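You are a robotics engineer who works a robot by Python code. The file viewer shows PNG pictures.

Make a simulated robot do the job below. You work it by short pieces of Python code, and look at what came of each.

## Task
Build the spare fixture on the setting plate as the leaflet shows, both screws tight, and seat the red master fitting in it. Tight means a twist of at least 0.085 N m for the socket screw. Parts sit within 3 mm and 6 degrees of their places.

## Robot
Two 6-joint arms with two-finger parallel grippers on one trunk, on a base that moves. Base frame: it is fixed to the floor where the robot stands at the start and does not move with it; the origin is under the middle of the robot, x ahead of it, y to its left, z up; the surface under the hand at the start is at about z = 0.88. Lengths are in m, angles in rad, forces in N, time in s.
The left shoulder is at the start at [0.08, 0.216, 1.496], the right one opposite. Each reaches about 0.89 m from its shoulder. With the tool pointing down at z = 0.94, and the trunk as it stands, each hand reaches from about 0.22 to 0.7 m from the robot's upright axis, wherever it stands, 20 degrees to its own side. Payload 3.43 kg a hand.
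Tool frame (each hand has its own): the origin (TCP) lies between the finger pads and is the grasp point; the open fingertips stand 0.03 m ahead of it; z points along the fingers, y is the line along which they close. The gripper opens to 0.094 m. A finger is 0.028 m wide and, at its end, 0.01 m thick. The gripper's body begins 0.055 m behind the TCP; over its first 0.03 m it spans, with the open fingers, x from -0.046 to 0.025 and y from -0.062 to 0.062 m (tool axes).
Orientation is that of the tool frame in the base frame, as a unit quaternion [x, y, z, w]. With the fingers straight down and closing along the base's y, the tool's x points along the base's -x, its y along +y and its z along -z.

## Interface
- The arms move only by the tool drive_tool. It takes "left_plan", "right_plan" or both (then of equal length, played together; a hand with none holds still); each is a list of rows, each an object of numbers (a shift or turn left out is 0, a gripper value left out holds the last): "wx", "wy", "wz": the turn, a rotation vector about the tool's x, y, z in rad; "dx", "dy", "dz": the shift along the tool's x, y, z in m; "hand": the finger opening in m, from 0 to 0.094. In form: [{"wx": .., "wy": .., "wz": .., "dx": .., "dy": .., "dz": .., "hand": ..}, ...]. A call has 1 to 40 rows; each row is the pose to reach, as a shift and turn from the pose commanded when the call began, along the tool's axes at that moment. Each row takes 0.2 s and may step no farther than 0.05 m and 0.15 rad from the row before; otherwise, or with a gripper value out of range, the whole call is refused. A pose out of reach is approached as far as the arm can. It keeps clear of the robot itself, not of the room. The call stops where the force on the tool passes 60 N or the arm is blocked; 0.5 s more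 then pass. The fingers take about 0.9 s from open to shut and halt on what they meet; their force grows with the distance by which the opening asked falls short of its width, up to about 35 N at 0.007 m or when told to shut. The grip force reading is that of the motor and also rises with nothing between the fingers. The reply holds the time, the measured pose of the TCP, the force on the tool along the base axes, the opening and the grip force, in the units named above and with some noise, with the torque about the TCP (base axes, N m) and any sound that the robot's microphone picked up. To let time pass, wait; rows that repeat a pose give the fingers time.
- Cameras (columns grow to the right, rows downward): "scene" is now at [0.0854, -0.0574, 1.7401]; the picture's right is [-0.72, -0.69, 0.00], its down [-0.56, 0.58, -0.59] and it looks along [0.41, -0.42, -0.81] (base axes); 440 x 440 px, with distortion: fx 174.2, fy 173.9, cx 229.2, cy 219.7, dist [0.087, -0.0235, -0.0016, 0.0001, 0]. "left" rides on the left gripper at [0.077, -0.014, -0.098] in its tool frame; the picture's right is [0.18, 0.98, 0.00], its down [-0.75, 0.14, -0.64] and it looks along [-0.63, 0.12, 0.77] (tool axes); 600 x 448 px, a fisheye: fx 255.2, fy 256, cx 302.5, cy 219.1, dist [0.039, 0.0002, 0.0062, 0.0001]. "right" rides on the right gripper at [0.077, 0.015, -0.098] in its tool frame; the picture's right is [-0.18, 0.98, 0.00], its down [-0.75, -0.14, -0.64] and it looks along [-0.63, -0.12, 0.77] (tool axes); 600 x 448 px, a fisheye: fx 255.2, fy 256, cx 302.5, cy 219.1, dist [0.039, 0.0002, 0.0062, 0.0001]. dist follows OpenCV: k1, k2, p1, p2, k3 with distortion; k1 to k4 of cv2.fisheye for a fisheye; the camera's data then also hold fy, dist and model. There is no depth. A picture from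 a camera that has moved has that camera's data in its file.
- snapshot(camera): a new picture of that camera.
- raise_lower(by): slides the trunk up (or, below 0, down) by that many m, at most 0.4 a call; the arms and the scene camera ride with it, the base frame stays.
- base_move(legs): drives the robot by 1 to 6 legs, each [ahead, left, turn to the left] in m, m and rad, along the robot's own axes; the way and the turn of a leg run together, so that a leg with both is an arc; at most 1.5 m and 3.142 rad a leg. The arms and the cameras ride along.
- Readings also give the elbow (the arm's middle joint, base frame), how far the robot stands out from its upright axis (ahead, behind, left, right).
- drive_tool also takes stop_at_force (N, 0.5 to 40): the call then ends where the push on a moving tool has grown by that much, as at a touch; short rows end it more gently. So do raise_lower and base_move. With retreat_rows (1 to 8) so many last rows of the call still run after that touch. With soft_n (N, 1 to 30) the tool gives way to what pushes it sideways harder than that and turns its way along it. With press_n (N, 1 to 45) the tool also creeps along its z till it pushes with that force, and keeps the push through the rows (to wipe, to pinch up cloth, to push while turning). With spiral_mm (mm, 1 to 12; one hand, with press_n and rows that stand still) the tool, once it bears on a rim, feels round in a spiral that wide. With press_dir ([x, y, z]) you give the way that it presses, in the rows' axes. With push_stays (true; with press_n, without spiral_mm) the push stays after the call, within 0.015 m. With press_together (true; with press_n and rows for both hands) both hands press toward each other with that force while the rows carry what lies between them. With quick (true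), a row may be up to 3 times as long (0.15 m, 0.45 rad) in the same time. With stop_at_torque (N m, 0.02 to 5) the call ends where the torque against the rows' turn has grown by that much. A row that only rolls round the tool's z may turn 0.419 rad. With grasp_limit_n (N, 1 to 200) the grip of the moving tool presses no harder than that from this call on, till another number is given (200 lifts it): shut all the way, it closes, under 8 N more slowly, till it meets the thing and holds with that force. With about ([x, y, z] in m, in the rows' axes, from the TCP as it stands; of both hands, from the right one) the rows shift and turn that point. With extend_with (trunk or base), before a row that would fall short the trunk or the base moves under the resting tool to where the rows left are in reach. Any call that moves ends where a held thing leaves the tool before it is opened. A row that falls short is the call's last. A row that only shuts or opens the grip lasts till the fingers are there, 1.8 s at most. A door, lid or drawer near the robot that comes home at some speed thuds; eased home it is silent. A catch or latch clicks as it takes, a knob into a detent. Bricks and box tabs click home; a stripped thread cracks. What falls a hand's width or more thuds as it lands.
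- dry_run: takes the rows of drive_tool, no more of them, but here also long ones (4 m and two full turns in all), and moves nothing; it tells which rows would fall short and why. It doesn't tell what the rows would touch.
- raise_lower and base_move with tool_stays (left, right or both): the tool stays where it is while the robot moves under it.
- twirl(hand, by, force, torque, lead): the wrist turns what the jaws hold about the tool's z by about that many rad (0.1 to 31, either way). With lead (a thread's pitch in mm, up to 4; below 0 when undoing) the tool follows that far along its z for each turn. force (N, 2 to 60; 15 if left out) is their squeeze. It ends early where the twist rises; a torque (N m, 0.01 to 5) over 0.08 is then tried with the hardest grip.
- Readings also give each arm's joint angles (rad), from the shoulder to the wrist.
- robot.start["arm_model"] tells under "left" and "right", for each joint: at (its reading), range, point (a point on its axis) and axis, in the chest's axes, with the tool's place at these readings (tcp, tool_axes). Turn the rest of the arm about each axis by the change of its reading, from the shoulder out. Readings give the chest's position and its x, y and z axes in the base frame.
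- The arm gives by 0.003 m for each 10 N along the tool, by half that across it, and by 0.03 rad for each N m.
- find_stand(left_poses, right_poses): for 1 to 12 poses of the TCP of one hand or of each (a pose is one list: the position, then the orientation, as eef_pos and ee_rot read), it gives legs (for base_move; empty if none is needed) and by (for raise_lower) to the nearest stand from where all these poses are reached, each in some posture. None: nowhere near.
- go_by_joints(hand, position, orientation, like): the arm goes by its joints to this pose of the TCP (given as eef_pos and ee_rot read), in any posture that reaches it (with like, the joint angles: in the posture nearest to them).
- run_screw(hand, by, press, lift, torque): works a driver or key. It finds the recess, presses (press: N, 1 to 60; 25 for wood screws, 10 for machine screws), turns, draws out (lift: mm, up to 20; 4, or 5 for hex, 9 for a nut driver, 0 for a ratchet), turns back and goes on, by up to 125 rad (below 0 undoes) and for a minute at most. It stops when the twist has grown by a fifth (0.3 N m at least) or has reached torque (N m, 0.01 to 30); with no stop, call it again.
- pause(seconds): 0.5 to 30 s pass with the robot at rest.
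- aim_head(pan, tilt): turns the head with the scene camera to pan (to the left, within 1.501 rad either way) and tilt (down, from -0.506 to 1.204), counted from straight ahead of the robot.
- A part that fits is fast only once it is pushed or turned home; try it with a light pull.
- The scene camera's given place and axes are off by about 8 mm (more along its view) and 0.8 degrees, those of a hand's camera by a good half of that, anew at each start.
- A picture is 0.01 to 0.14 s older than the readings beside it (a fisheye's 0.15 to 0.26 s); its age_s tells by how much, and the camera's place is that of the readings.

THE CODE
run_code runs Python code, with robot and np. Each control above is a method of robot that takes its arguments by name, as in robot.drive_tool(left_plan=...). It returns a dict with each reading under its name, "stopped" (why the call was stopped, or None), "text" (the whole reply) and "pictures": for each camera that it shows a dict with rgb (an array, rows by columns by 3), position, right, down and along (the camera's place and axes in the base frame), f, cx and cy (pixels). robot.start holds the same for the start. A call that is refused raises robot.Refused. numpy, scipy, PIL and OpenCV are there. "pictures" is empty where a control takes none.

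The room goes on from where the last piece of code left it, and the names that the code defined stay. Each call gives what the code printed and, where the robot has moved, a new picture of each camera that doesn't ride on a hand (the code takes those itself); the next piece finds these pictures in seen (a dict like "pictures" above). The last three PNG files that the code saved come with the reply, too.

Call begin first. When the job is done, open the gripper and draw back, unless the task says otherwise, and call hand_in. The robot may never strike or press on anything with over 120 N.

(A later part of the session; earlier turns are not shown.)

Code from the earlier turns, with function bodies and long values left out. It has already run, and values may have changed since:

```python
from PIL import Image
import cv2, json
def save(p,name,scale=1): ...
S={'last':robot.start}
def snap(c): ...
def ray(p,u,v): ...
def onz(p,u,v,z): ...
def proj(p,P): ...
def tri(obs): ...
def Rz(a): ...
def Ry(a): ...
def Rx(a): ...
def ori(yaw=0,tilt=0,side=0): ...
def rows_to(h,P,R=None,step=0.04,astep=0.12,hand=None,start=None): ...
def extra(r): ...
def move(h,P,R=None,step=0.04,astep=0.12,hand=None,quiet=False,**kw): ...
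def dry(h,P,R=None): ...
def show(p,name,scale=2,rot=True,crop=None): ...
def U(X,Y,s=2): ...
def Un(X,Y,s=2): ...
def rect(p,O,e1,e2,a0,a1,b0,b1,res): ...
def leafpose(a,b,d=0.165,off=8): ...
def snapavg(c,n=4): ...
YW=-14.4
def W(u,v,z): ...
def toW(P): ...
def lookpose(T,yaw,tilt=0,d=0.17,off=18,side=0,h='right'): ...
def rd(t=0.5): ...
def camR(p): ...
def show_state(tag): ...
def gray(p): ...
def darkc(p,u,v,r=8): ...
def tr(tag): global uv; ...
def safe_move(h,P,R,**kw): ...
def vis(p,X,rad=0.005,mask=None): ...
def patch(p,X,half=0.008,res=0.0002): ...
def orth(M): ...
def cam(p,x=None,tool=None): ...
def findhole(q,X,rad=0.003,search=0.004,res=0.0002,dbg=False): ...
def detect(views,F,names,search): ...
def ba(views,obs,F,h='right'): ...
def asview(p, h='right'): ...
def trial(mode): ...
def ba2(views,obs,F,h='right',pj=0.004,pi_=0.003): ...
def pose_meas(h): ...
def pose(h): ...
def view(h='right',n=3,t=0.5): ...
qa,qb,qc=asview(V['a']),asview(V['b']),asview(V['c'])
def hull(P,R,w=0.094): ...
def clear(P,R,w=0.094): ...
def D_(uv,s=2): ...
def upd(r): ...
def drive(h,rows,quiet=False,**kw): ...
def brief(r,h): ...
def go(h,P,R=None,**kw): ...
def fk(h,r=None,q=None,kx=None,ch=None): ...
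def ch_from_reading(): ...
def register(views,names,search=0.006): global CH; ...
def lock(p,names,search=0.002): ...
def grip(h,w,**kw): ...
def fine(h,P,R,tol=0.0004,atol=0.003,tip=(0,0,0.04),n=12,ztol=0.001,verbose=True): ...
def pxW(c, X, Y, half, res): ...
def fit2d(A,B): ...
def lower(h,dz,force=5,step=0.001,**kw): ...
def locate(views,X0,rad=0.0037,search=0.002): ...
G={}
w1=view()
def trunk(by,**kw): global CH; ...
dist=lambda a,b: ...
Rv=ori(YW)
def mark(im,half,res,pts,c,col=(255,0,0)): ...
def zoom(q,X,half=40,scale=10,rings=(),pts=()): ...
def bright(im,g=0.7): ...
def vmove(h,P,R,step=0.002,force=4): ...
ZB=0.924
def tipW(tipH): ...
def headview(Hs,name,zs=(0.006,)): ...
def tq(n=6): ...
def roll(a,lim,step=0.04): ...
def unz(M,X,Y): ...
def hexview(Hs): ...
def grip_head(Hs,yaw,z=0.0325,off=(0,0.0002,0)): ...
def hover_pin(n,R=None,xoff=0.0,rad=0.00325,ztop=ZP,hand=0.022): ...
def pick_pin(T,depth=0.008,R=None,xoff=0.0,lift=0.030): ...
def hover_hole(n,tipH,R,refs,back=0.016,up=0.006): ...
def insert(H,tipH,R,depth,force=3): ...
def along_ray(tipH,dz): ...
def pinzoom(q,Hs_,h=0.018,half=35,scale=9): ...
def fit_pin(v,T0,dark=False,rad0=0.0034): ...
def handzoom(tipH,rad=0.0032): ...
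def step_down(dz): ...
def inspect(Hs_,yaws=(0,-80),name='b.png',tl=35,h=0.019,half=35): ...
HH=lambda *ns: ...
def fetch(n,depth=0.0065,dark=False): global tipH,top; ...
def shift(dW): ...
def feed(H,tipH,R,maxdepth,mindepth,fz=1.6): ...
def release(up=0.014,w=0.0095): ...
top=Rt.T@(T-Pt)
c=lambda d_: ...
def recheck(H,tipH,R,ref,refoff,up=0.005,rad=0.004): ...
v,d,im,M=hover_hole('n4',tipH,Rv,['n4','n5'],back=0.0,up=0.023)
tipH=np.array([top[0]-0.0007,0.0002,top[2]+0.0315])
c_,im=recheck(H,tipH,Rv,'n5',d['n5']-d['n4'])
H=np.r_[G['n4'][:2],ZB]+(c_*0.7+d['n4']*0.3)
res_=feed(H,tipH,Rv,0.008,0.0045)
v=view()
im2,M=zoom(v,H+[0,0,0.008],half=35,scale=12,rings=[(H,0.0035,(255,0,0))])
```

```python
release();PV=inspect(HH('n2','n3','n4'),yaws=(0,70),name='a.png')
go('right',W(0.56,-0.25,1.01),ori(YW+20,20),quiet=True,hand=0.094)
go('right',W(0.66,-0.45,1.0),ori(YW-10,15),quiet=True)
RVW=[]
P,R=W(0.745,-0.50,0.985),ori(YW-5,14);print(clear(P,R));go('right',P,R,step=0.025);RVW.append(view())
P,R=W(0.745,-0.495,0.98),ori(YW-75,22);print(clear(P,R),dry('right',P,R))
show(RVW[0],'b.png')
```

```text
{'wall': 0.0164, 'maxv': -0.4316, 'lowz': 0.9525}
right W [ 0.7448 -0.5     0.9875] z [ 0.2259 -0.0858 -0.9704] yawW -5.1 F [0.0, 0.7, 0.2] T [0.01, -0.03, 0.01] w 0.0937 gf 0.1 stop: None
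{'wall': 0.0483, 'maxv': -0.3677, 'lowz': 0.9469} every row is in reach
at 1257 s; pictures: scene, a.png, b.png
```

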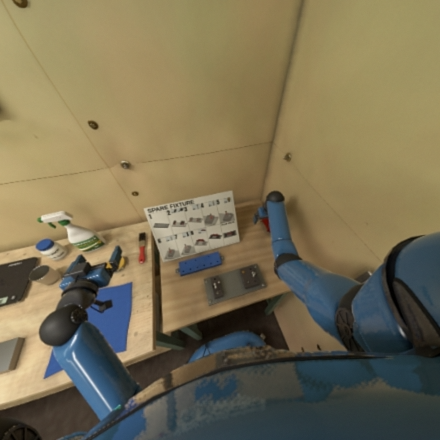

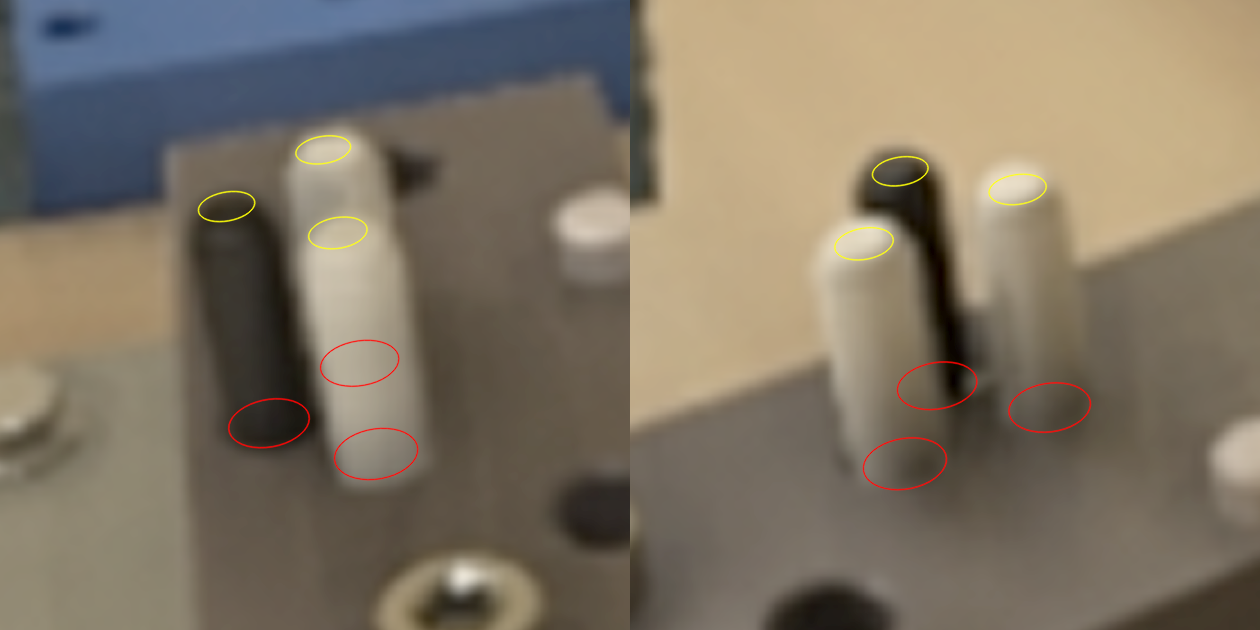

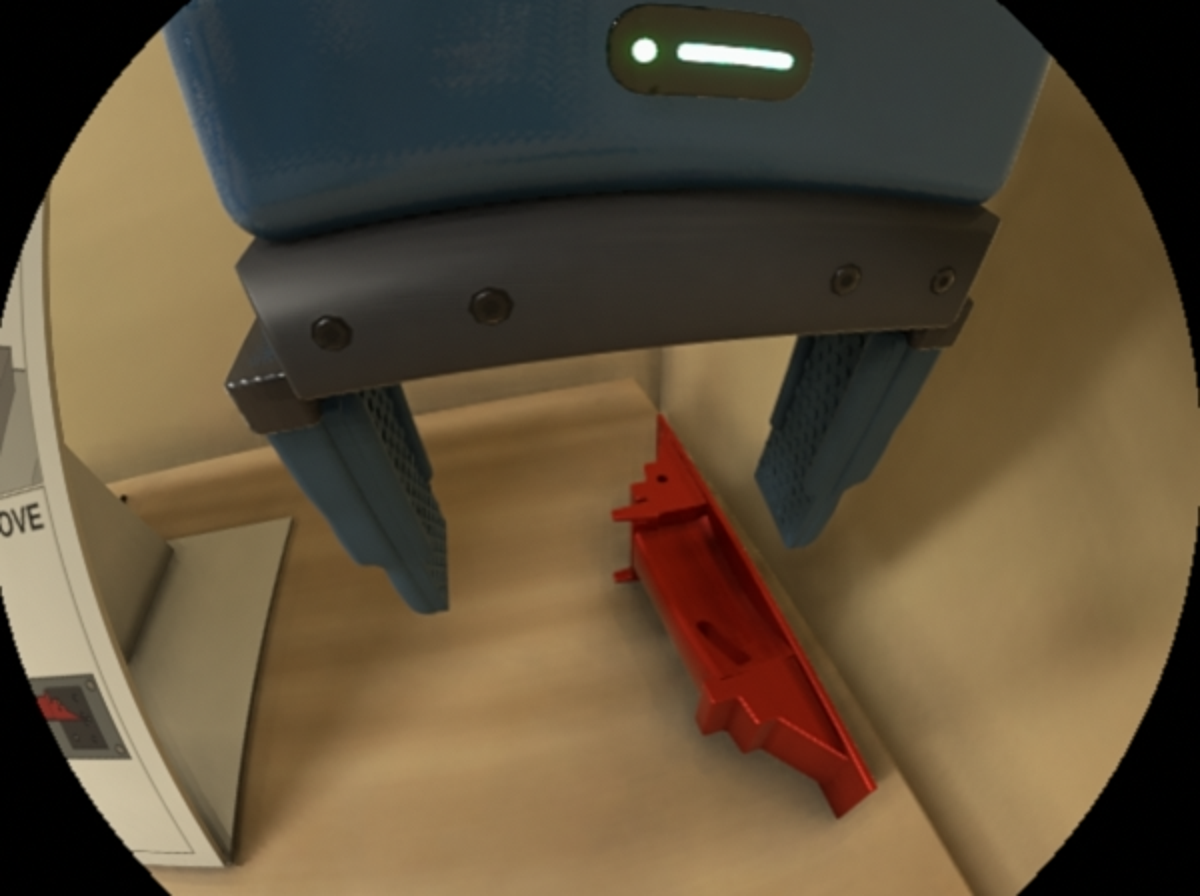

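```python
go('right',W(0.745,-0.48,0.99),ori(YW-35,18),step=0.025,quiet=True)
P,R=W(0.755,-0.50,0.975),ori(YW-85,22);print(clear(P,R));go('right',P,R,step=0.025);RVW.append(view())
P,R=W(0.765,-0.535,0.985),ori(YW-88,12);print(clear(P,R),dry('right',P,R))
show(RVW[1],'a.png',scale=3,crop=(100,30,500,260))
cr=W(0.765,-0.535,0.91)
def rpatch(q,z,c=None,res=0.0002,hu=0.11,hv=0.045):
    c=cr if c is None else c
    return rect(q,np.r_[c[:2],z],W(1,0,0),W(0,1,0),-hu,hu,-hv,hv,res)
Image.fromarray(np.vstack([bright(rpatch(q,0.91),0.6) for q in RVW])).save('b.png')
```

```text
{'wall': 0.0536, 'maxv': -0.3726, 'lowz': 0.9419}
right W [ 0.7567 -0.4992  0.9766] z [-0.0644 -0.3713 -0.9263] yawW -84.8 F [-0.2, -0.4, -0.4] T [-0.02, 0.02, -0.04] w 0.0937 gf 0.1 stop: None
{'wall': 0.0112, 'maxv': -0.4212, 'lowz': 0.9527} every row is in reach
at 1262 s; pictures: scene, a.png, b.png
```

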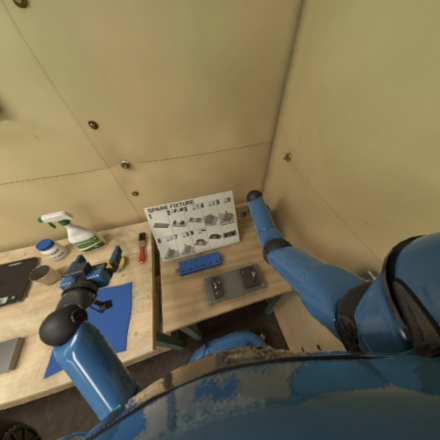

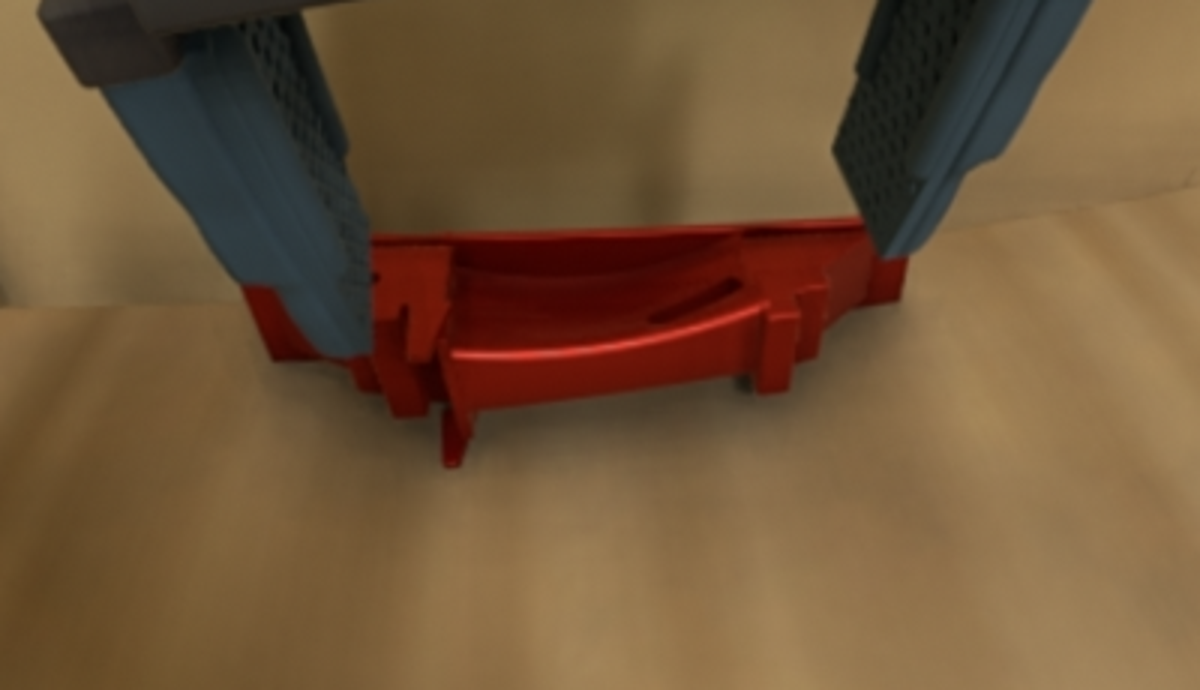

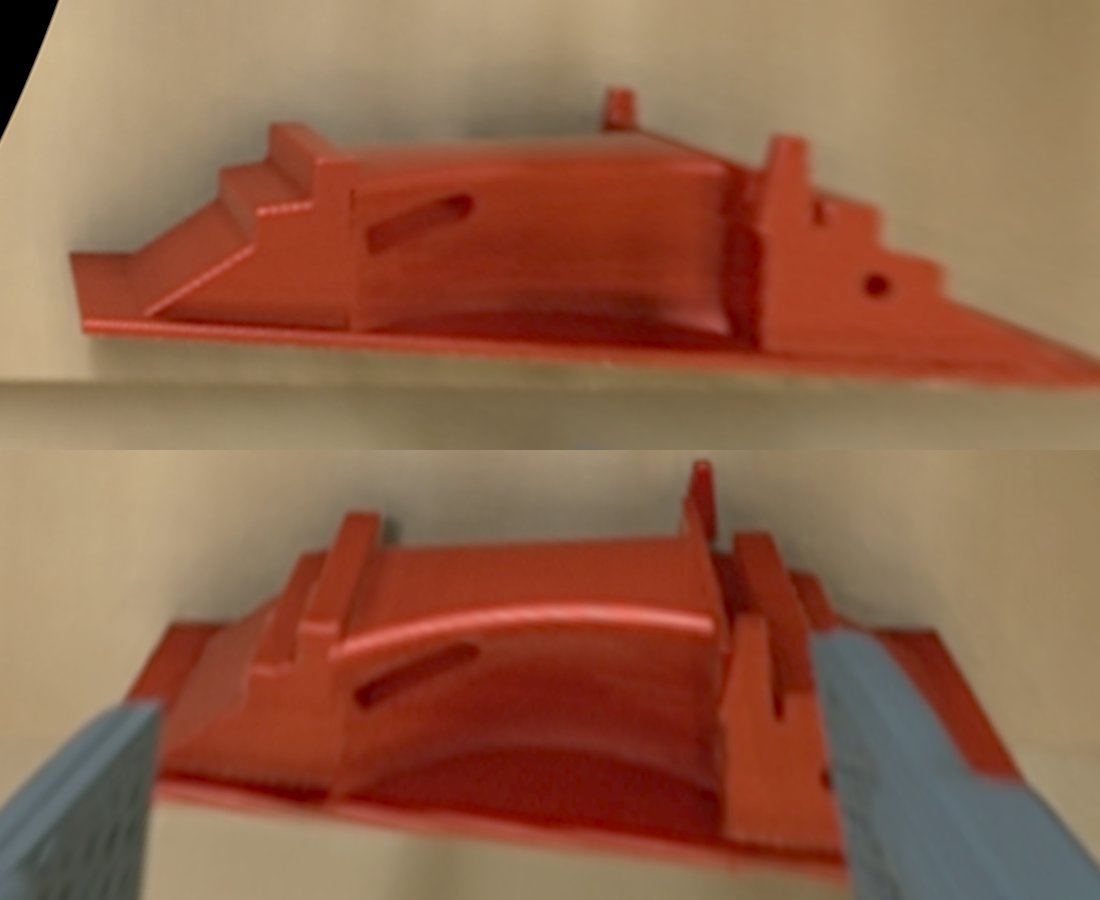

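```python
def rp(q,X,Y,z=0.91,c=None,res=0.0002,hu=0.11,hv=0.045):
    c=cr if c is None else c
    return (q,*proj(q,np.r_[c[:2],z]+W(X*res-hu,hv-Y*res,0)))
a,b=RVW
for nm,p_,q_ in [('back topL',(357,182),(335,202)),('back topR',(722,165),(712,177)),('back botL',(345,147),(382,100)),('back botR',(640,135),(683,88)),('flange near bot',(72,253),(170,174)),('step top',(335,157),(337,175)),('step bot',(300,124),(380,63)),('low prong',(622,90),(702,12)),('up prong',(790,137),(750,167)),('slot r',(470,202),(477,203)),('slot l',(372,245),(360,250)),('hole',(876,285),(836,329))]:
    X,e=tri([rp(a,*p_),rp(b,*q_)]);print(nm,toW(X),e)
print('flange near top',toW(tri([rp(a,84,326),(w1,*U(843,663))])[0]),'far top',toW(tri([(a,*U(661,414)),(qa,*U(742,557))])[0]),'far bot',toW(onz(*rp(b,935,180),0.8795)),'near bot',toW(onz(*rp(b,170,174),0.8795)))
print('table edge',toW(onz(*rp(a,300,384),0.8795)),toW(onz(*rp(b,80,297),0.8795)))
```

```text
back topL [ 0.7239 -0.5245  0.9155] [[-0.1, 0.1], [-0.1, -0.1]]
back topR [ 0.7965 -0.522   0.9131] [[-0.1, 0.1], [-0.1, -0.1]]
back botL [ 0.7285 -0.5222  0.898 ] [[0.8, -1.5], [1.1, 1.2]]
back botR [ 0.7948 -0.521   0.8954] [[0.2, -0.5], [0.4, 0.5]]
flange near bot [ 0.6719 -0.5531  0.8823] [[0.0, -0.1], [0.0, 0.0]]
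step top [ 0.7224 -0.522   0.9115] [[-0.9, 1.8], [-1.3, -1.3]]
step bot [ 0.7243 -0.5216  0.887 ] [[-0.2, 0.4], [-0.3, -0.3]]
low prong [ 0.8021 -0.5145  0.8816] [[0.2, -0.4], [0.3, 0.4]]
up prong [ 0.8024 -0.5142  0.9197] [[0.2, -0.5], [0.4, 0.6]]
slot r [ 0.7501 -0.5312  0.909 ] [[-0.2, 0.6], [-0.4, -0.5]]
slot l [ 0.7279 -0.5376  0.9125] [[0.2, -0.5], [0.3, 0.3]]
hole [ 0.8172 -0.5414  0.9213] [[-0.0, 0.0], [-0.0, -0.0]]
flange near top [ 0.6713 -0.5535  0.9139] far top [ 0.8587 -0.5569  0.926 ] far bot [ 0.8602 -0.5574  0.8795] near bot [ 0.6702 -0.5559  0.8795]
table edge [ 0.727  -0.5859  0.8795] [ 0.6478 -0.5865  0.8795]
at 1262 s; pictures: none, as the robot has not moved
```

```python
Rl=ori(YW,12,-15);print(toW(Rl[:,2]),toW(Rl[:,1]))
tipc=W(0.762,-0.5415,0.897);Pl=tipc-0.03*Rl[:,2]
print(clear(Pl,Rl,0.058),clear(Pl-0.05*Rl[:,2],Rl,0.058))
go('right',W(0.74,-0.48,0.99),ori(YW-35,15),step=0.025,quiet=True,hand=0.058)
go('right',Pl-0.065*Rl[:,2],Rl,step=0.02)
print(dry('right',Pl,Rl))
fine('right',Pl-0.04*Rl[:,2],Rl,tol=0.0007,atol=0.006,tip=(0,0,0.03))
v=view();show(v,'a.png')
```

```text
[ 0.2008 -0.2588 -0.9448] [ 0.0538  0.9659 -0.2532]
{'wall': 0.0004, 'maxv': -0.4307, 'lowz': 0.8837} {'wall': 0.0133, 'maxv': -0.4177, 'lowz': 0.931}
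right W [ 0.7424 -0.517   0.9855] z [ 0.1298 -0.2969 -0.946 ] yawW -2.6 F [-0.1, -0.2, -0.6] T [0.01, -0.01, 0.0] w 0.0578 gf 0.0 stop: None
every row is in reach
fine 6 err mm [-0.125   0.2838  0.0475] mrad [ 3.0379 -3.708  -0.1579]
at 1270 s; pictures: scene, a.png
```

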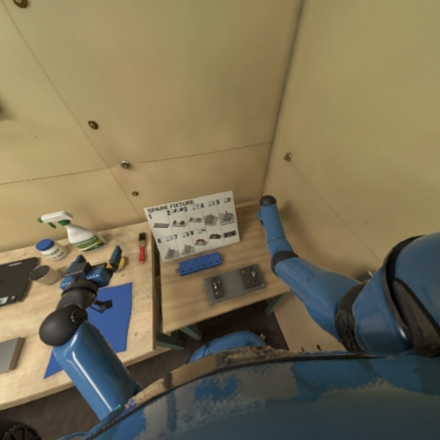

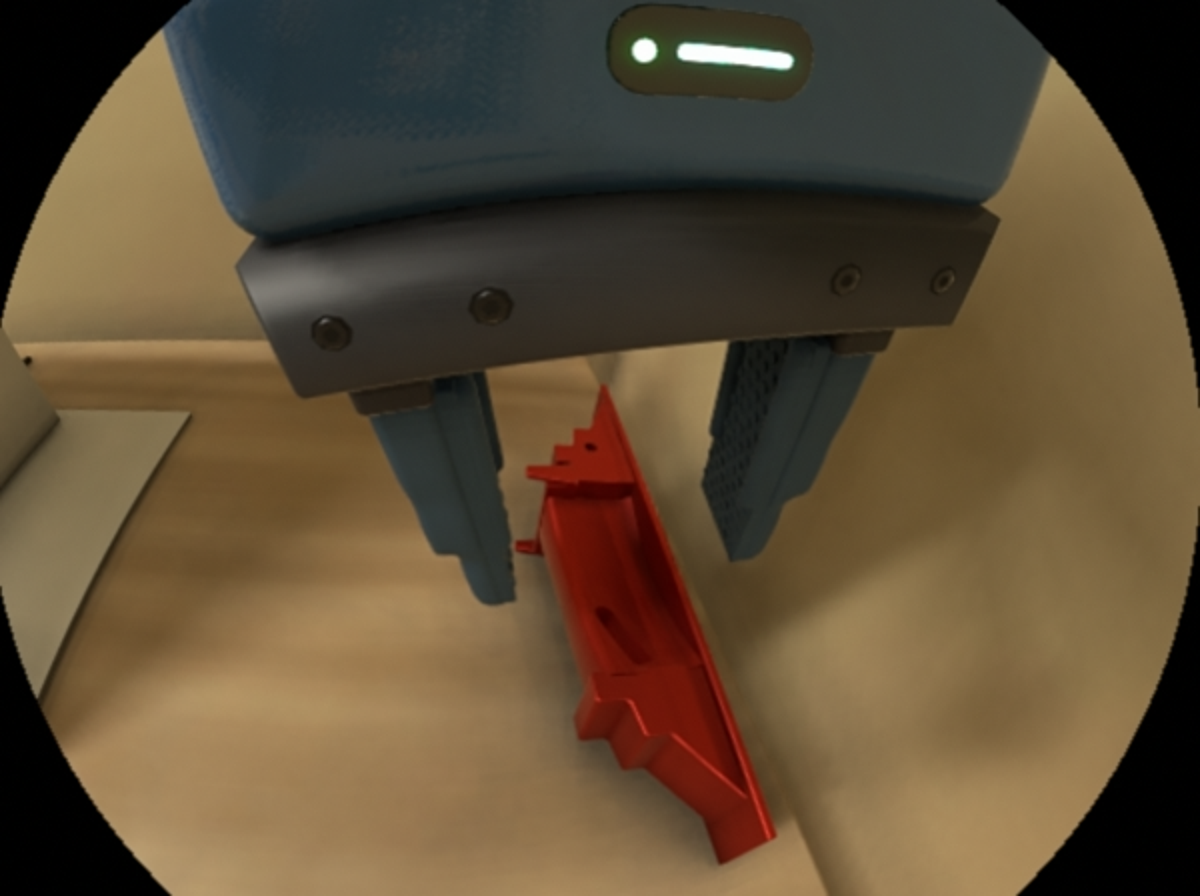

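```python
Pl2=Pl+W(0,0.001,0.002)
r=go('right',Pl2,Rl,step=0.004,stop_at_force=3);assert not r['stopped']
r=grip('right',0.0,grasp_limit_n=8)
v=view();show(v,'a.png');print(S['last']['right_mean force'])
r=go('right',Pl2+[0,0,0.004],Rl,step=0.002)
r=go('right',Pl2+W(-0.015,0.055,0.004),Rl,step=0.006,stop_at_force=8)
v=view();show(v,'b.png')
```

```text
right W [ 0.7563 -0.5324  0.9271] z [ 0.131  -0.301  -0.9446] yawW -3.3 F [0.4, -0.4, -1.0] T [0.01, -0.01, -0.04] w 0.0578 gf 0.1 stop: None
right W [ 0.7569 -0.5327  0.9289] z [ 0.1304 -0.3009 -0.9447] yawW -3.4 F [-0.9, -1.1, 1.2] T [0.06, -0.05, -0.05] w 0.0394 gf 8.3 stop: None
[-1.12, -1.12, 2.0]
right W [ 0.7563 -0.5339  0.9304] z [ 0.1317 -0.3004 -0.9447] yawW -3.3 F [1.2, 1.4, -0.8] T [0.1, 0.02, 0.0] w 0.0387 gf 5.0 stop: None
right W [ 0.741  -0.4778  0.9322] z [ 0.1356 -0.3024 -0.9435] yawW -3.3 F [0.0, -2.0, 3.1] T [-0.06, -0.04, -0.01] w 0.0373 gf 7.5 stop: None
at 1278 s; pictures: scene, a.png, b.png
```

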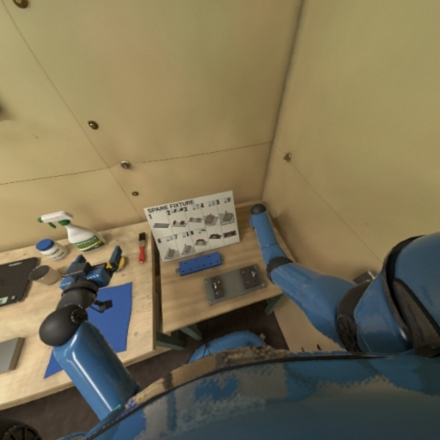

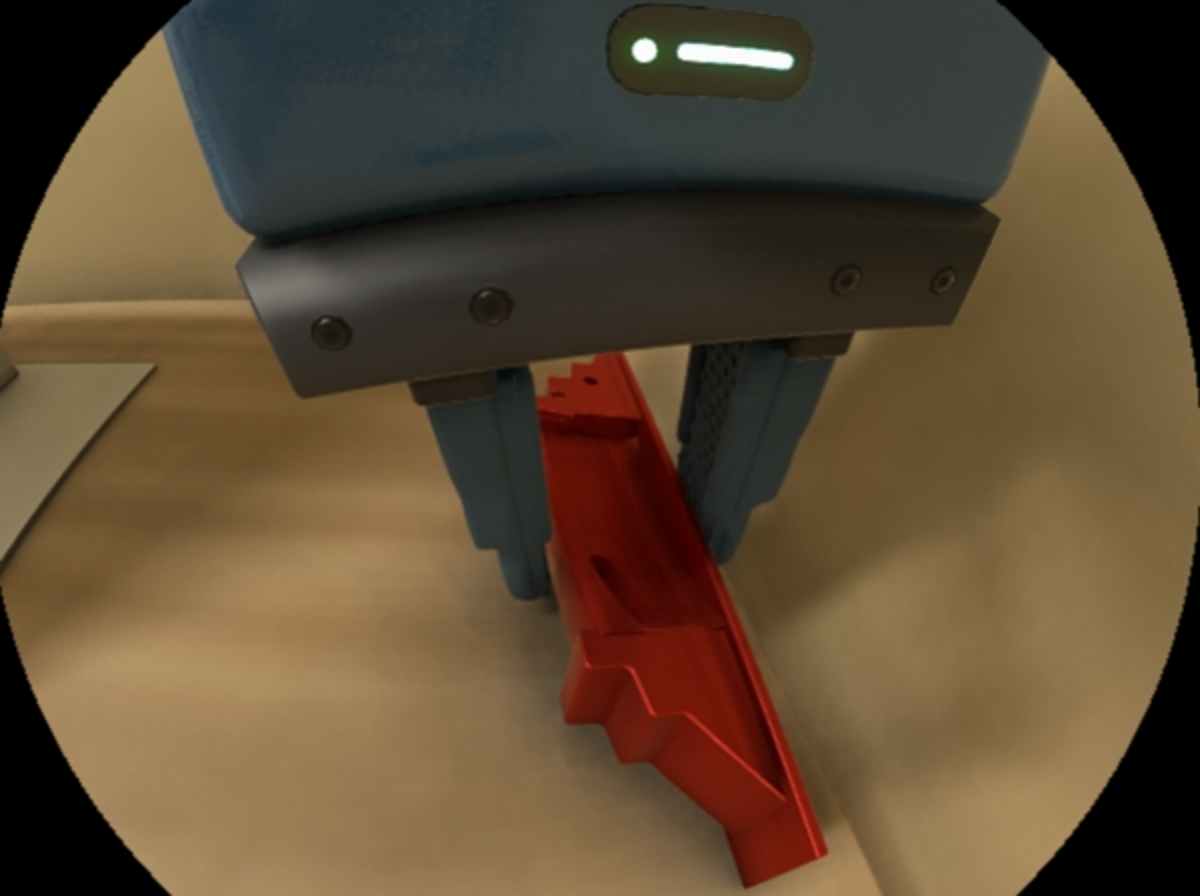

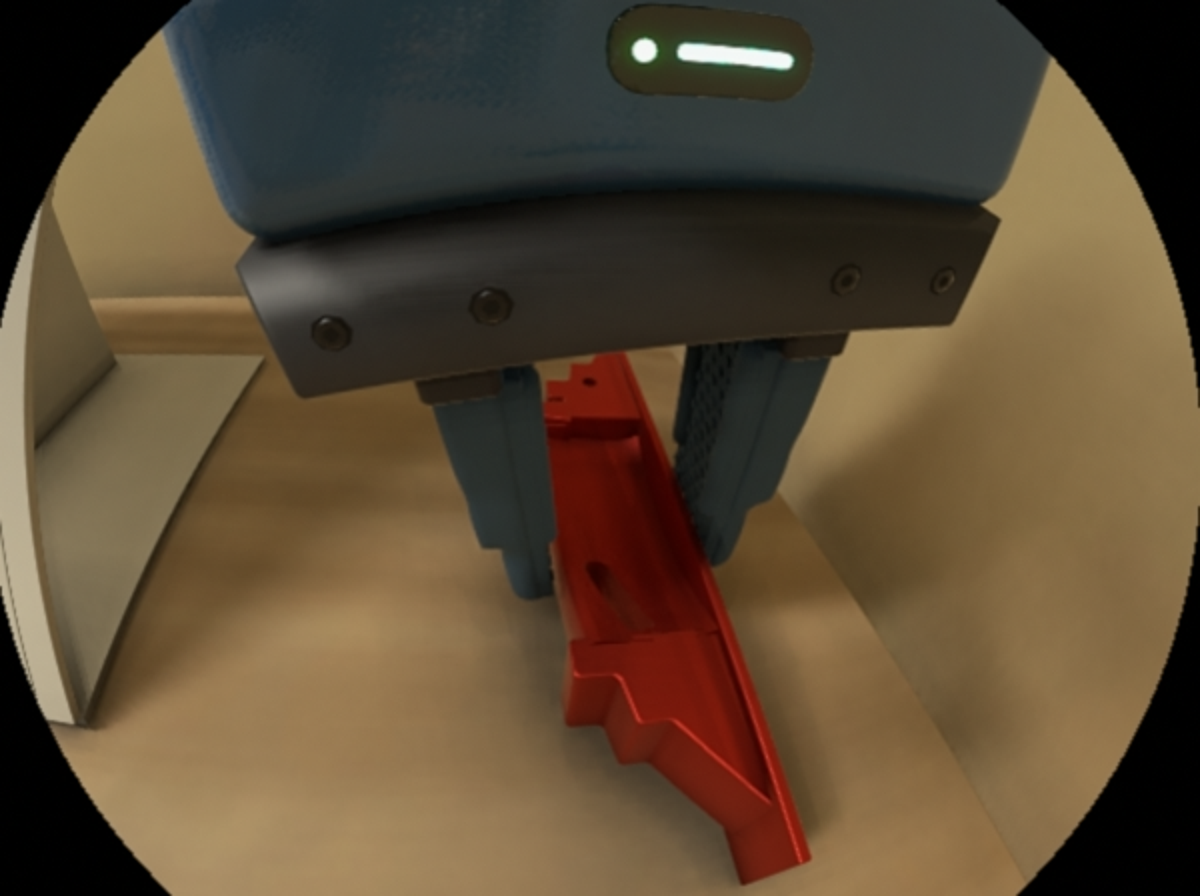

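```python
Rl2=ori(YW,12,-5)
go('right',Pl2+W(-0.015,0.055,0.011),Rl,step=0.003,quiet=True)
tip2=W(0.655,-0.47,0.908);P2=tip2-0.03*Rl2[:,2]
go('right',P2,Rl2,step=0.012,astep=0.03)
r=rd(1);print(r['right_mean force'])
r=lower('right',0.014,force=2)
drive('right',[dict(hand=w) for w in (0.042,0.046,0.05,0.056,0.06,0.06)])
P,R=pose('right');go('right',P+[0,0,0.05],R,step=0.01,quiet=True)
RV2=[]
for (u_,v_,z_),yaw,tl in [((0.66,-0.475,0.985),0,0),((0.655,-0.48,0.985),-88,0),((0.655,-0.455,0.985),88,0)]:
    P,R=W(u_,v_,z_),ori(YW+yaw,tl);print(clear(P,R));go('right',P,R,hand=0.094,quiet=True);RV2.append(view())
cr=W(0.655,-0.47,0.91)
Image.fromarray(np.vstack([bright(rpatch(q,0.91,hu=0.12),0.6) for q in RV2])).save('b.png');show(RV2[0],'a.png');show(RV2[2],'c.png')
```

```text
right W [ 0.6484 -0.4675  0.9386] z [ 0.1779 -0.1381 -0.9743] yawW -0.6 F [-1.1, 0.2, -0.2] T [0.01, 0.08, -0.04] w 0.0341 gf 9.6 stop: None
[-0.66, -0.15, -1.28]
   [t=1283.8] ["stopped in row 3 (right hand): the force on the tool changed by as much as was asked; the commanded pose now lies on the row's line, as far along as the tool got"]
right W [ 0.6484 -0.468   0.9378] z [ 0.1784 -0.1366 -0.9744] yawW -0.6 F [-0.5, -0.2, -1.9] T [0.06, 0.02, 0.0] w 0.0346 gf 10.1 stop: stopped in row 3 (right hand): the force on the tool changed by as much as was asked; the commanded pose now lies on the row's line, as far along as the tool got
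right W [ 0.6481 -0.4668  0.9379] z [ 0.1772 -0.1356 -0.9748] yawW -0.6 F [0.3, 0.2, 0.7] T [0.01, -0.02, 0.01] w 0.0606 gf 0.1 stop: None
{'wall': 0.044, 'maxv': -0.411, 'lowz': 0.955}
{'wall': 0.053, 'maxv': -0.3854, 'lowz': 0.955}
{'wall': 0.0347, 'maxv': -0.405, 'lowz': 0.955}
at 1299 s; pictures: scene, b.png, a.png, c.png
```

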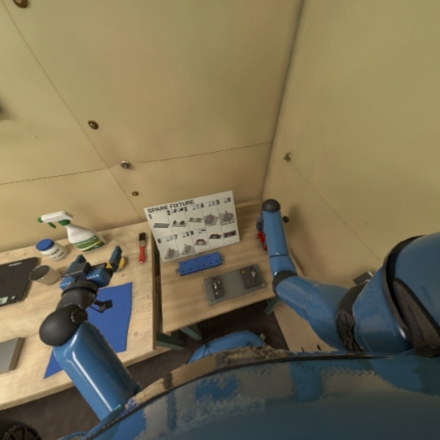

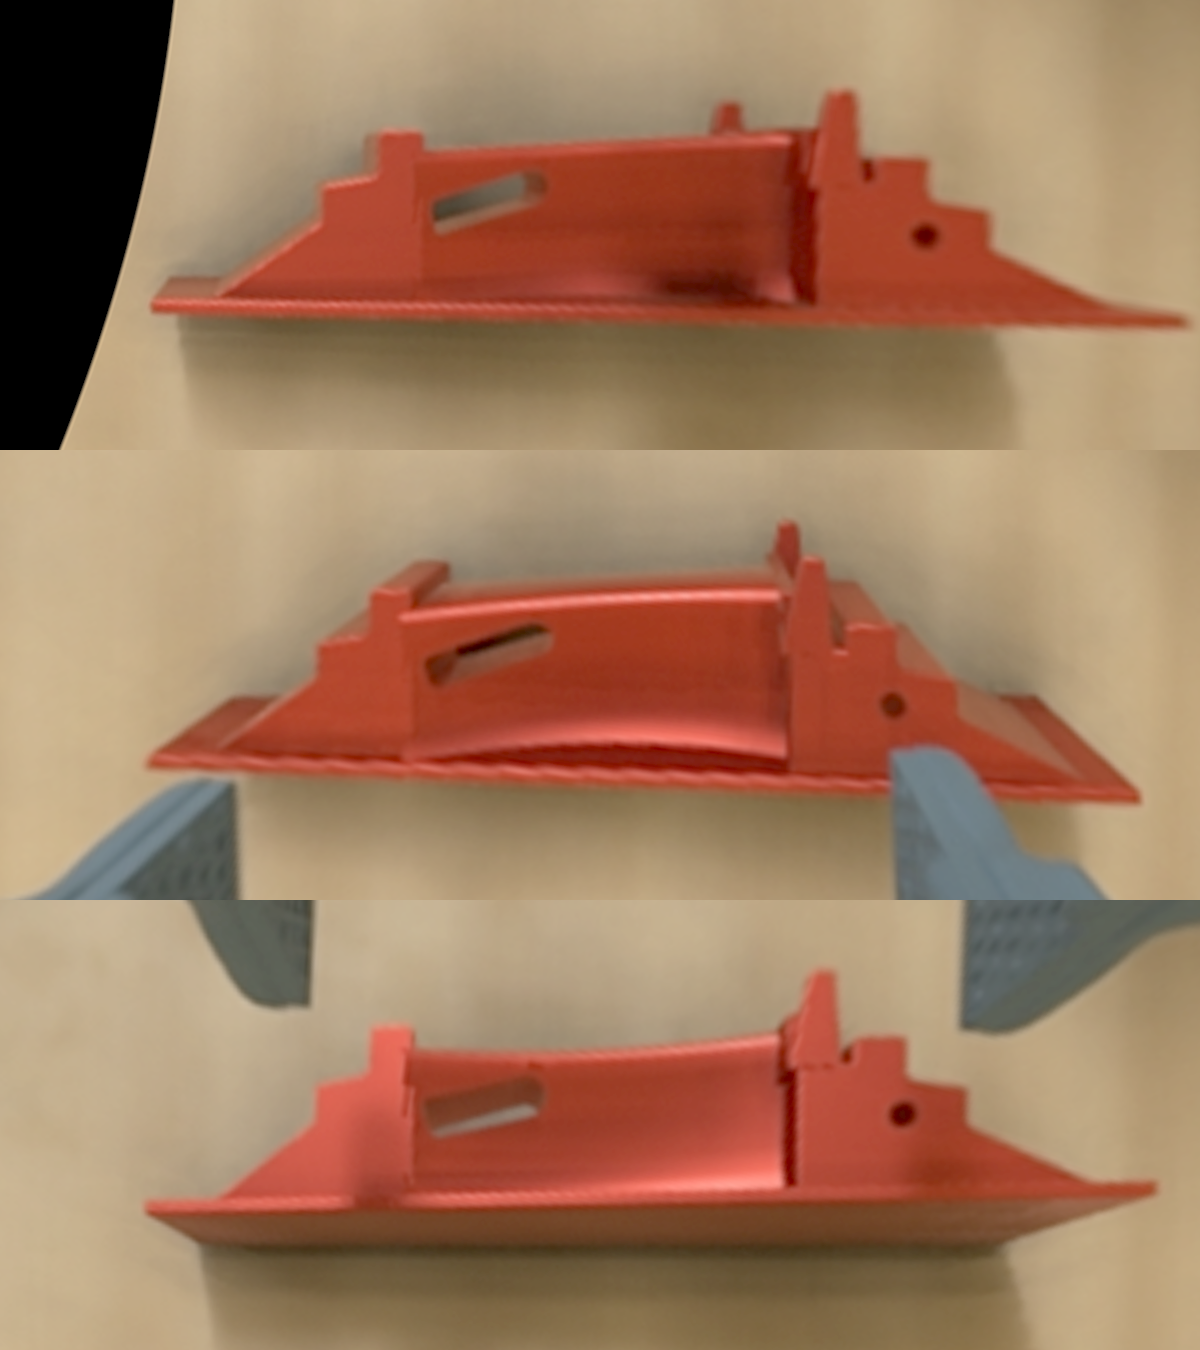

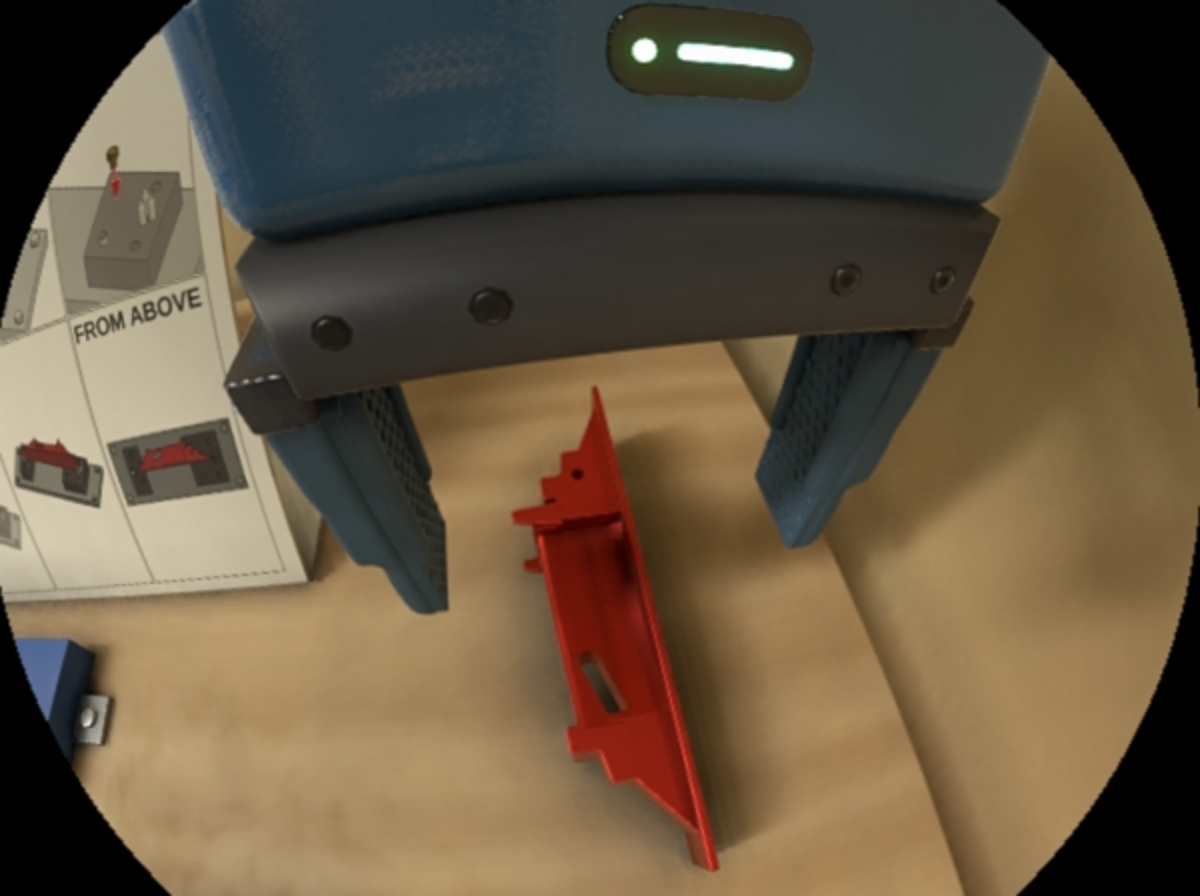

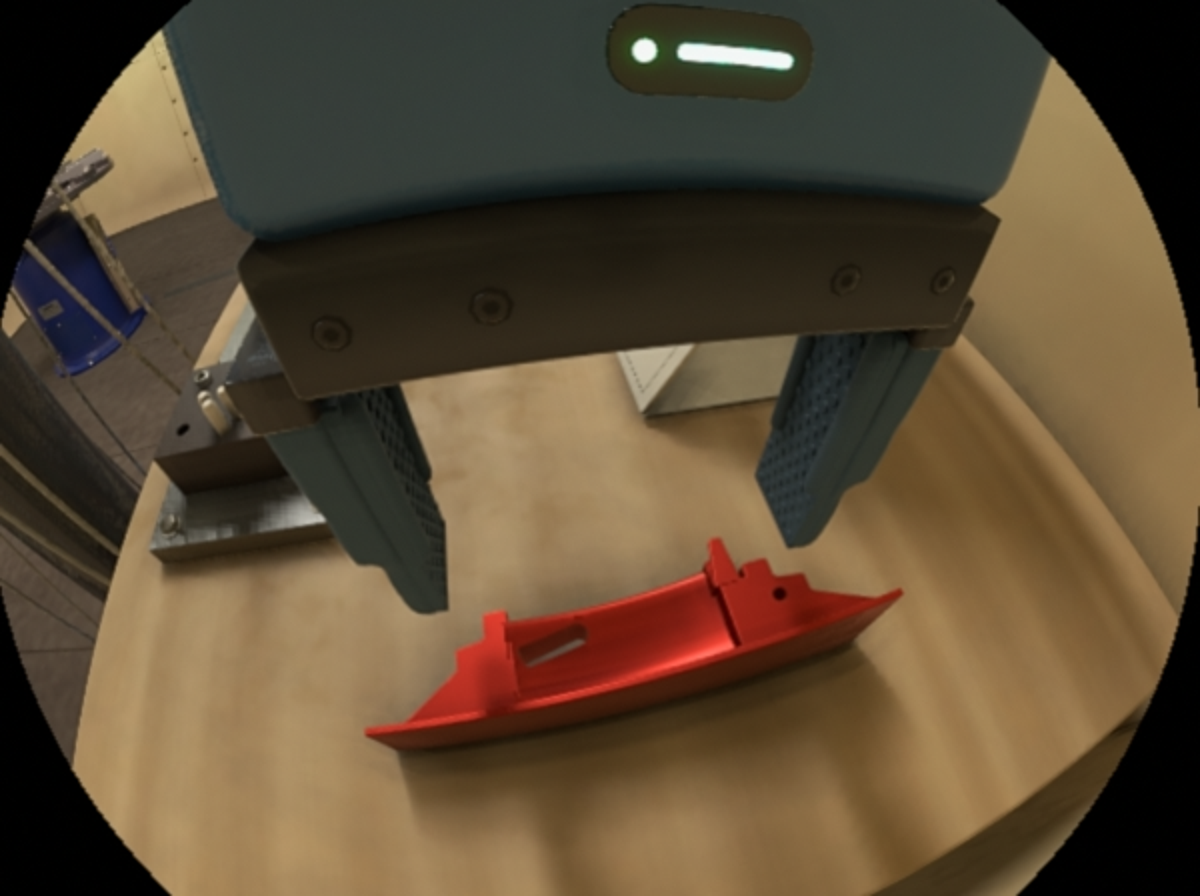

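```python
a,b,c=RV2
r2=lambda q,X,Y:rp(q,X,Y,hu=0.12)
RP={}
for nm,ob in dict(NT=[(a,153,305),(b,150,313),(c,147,308)],FT=[(a,1186,321),(b,1140,347),(c,1157,289)],hole=[(a,925,236),(b,892,255),(c,902,214)],step=[(a,380,131),(b,372,141),(c,372,127)],up=[(a,841,93),(b,812,109),(c,822,71)],low=[(a,729,104),(b,788,72)],NBi=[(a,172,279),(b,232,247)],stepbot=[(a,366,137),(b,420,114)],s2=[(a,323,186),(b,318,196),(c,317,188)],r2=[(a,989,212),(b,957,231),(c,967,189)]).items():
    RP[nm],e=tri([r2(*o) for o in ob]);print(nm,toW(RP[nm]),e)
for nm,o in dict(NBi=(b,232,247),FBi=(b,1032,247),NBo=(c,202,342),FBo=(c,1005,343)).items(): print(nm,toW(onz(*r2(*o),0.8797)))
print('len',np.linalg.norm((RP['NT']-RP['FT'])[:2]))
for n in ['n2','n3','n4','w1','w2','w3','wb']: print(n,toW(G[n]))
```

```text
NT [ 0.5655 -0.4866  0.9111] [[-1.4, -0.1], [-0.5, -0.4], [-0.8, 0.5]]
FT [ 0.7546 -0.4863  0.9255] [[-0.5, -0.4], [-0.1, -0.2], [-0.4, 0.7]]
hole [ 0.7105 -0.4713  0.9214] [[-0.6, -0.6], [-0.3, -0.2], [-0.7, 0.8]]
step [ 0.6104 -0.4518  0.9136] [[-1.0, -0.1], [-0.7, -0.5], [-0.7, 0.3]]
up [ 0.6957 -0.4444  0.9205] [[-0.2, -0.4], [-0.3, -0.1], [-0.6, 0.4]]
low [ 0.6958 -0.4444  0.8826] [[0.0, -0.0], [0.0, 0.1]]
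NBi [ 0.5663 -0.4852  0.8822] [[-0.0, 0.0], [-0.0, -0.0]]
stepbot [ 0.6113 -0.4527  0.8866] [[-0.6, 0.5], [-0.5, -0.6]]
s2 [ 0.5993 -0.463   0.912 ] [[-1.5, -0.0], [-0.5, -0.6], [-0.6, 0.6]]
r2 [ 0.7225 -0.4668  0.9214] [[-0.4, -0.4], [-0.4, -0.3], [-0.7, 0.6]]
NBi [ 0.565  -0.4862  0.8797]
FBi [ 0.7537 -0.4862  0.8797]
NBo [ 0.5652 -0.4877  0.8797]
FBo [ 0.7548 -0.4879  0.8797]
len 0.18916421148522644
n2 [ 0.4978 -0.1515  0.9246]
n3 [ 0.4861 -0.1514  0.9245]
n4 [ 0.4921 -0.1441  0.9246]
w1 [ 0.4847 -0.3353  0.9237]
w2 [ 0.4964 -0.3354  0.9235]
w3 [ 0.4904 -0.3427  0.9236]
wb [ 0.5165 -0.2961  0.9237]
at 1299 s; pictures: none, as the robot has not moved
```

```python
RP['NB']=W(0.5653,-0.4868,0.8797);RP['FB']=W(0.7546,-0.4868,0.8797)
Pg=W(0.660,-0.4708,0.9225)
go('right',W(0.66,-0.46,0.985),ori(YW+40),quiet=True,hand=0.058)
go('right',Pg+[0,0,0.045],Rv,quiet=True)
r=go('right',Pg,Rv,step=0.004,stop_at_force=3);assert not r['stopped']
fine('right',Pg,Rv,tol=0.0005,atol=0.004,tip=(0,0,0.02))
v0=view()
grip('right',0.042,quiet=True,grasp_limit_n=22);r=grip('right',0.0)
vg=view();print(S['last']['right_mean force'])
r=go('right',Pg+[0,0,0.02],Rv,step=0.004)
vl=view();print(S['last']['right_mean force'])
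def overlay(q,pts,name=None,scale=4,crop=(200,0,400,290)):
    im=cv2.resize(q['rgb'],None,fx=scale,fy=scale,interpolation=cv2.INTER_CUBIC);im=bright(im,0.65)
    for X in pts:
        uv=(proj(q,X)+0.5)*scale-0.5;cv2.circle(im,tuple((uv*16).round().astype(int).tolist()),40,(0,255,255),1,cv2.LINE_AA,4)
    return im[crop[1]*scale:crop[3]*scale,crop[0]*scale:crop[2]*scale][::-1,::-1]
Pt,Rt=vg['tool'];RH={k:Rt.T@(RP[k]-Pt) for k in RP};Pc,Rc=vl['tool']
keys=['NT','NB','hole','step','s2','r2','up','stepbot','FT']
cp=(215,0,365,290)
Image.fromarray(np.hstack([overlay(v0,[RP[k] for k in keys],crop=cp),overlay(vg,[RP[k] for k in keys],crop=cp),overlay(vl,[Pc+Rc@RH[k] for k in keys],crop=cp)])).save('a.png')
```

```text
right W [ 0.6617 -0.4698  0.9235] z [ 0.0025 -0.0039 -1.    ] yawW 0.0 F [-0.7, 1.1, -0.4] T [0.0, 0.0, 0.0] w 0.058 gf 0.0 stop: None
fine 12 err mm [ 0.6842 -0.0746 -0.1703] mrad [ 2.1662 -0.2921  0.3922]
right W [ 0.66   -0.471   0.9228] z [-0.0006  0.0027 -1.    ] yawW 0.0 F [-0.1, 0.5, 0.8] T [0.02, -0.01, 0.03] w 0.0374 gf 20.8 stop: None
[-0.53, 0.21, 0.04]
right W [ 0.6612 -0.4713  0.9423] z [-0.0008  0.0028 -1.    ] yawW 0.0 F [-0.5, 0.1, -3.0] T [0.02, 0.03, -0.01] w 0.0372 gf 20.2 stop: None
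[0.0, -0.08, -2.8]
at 1316 s; pictures: scene, a.png
```

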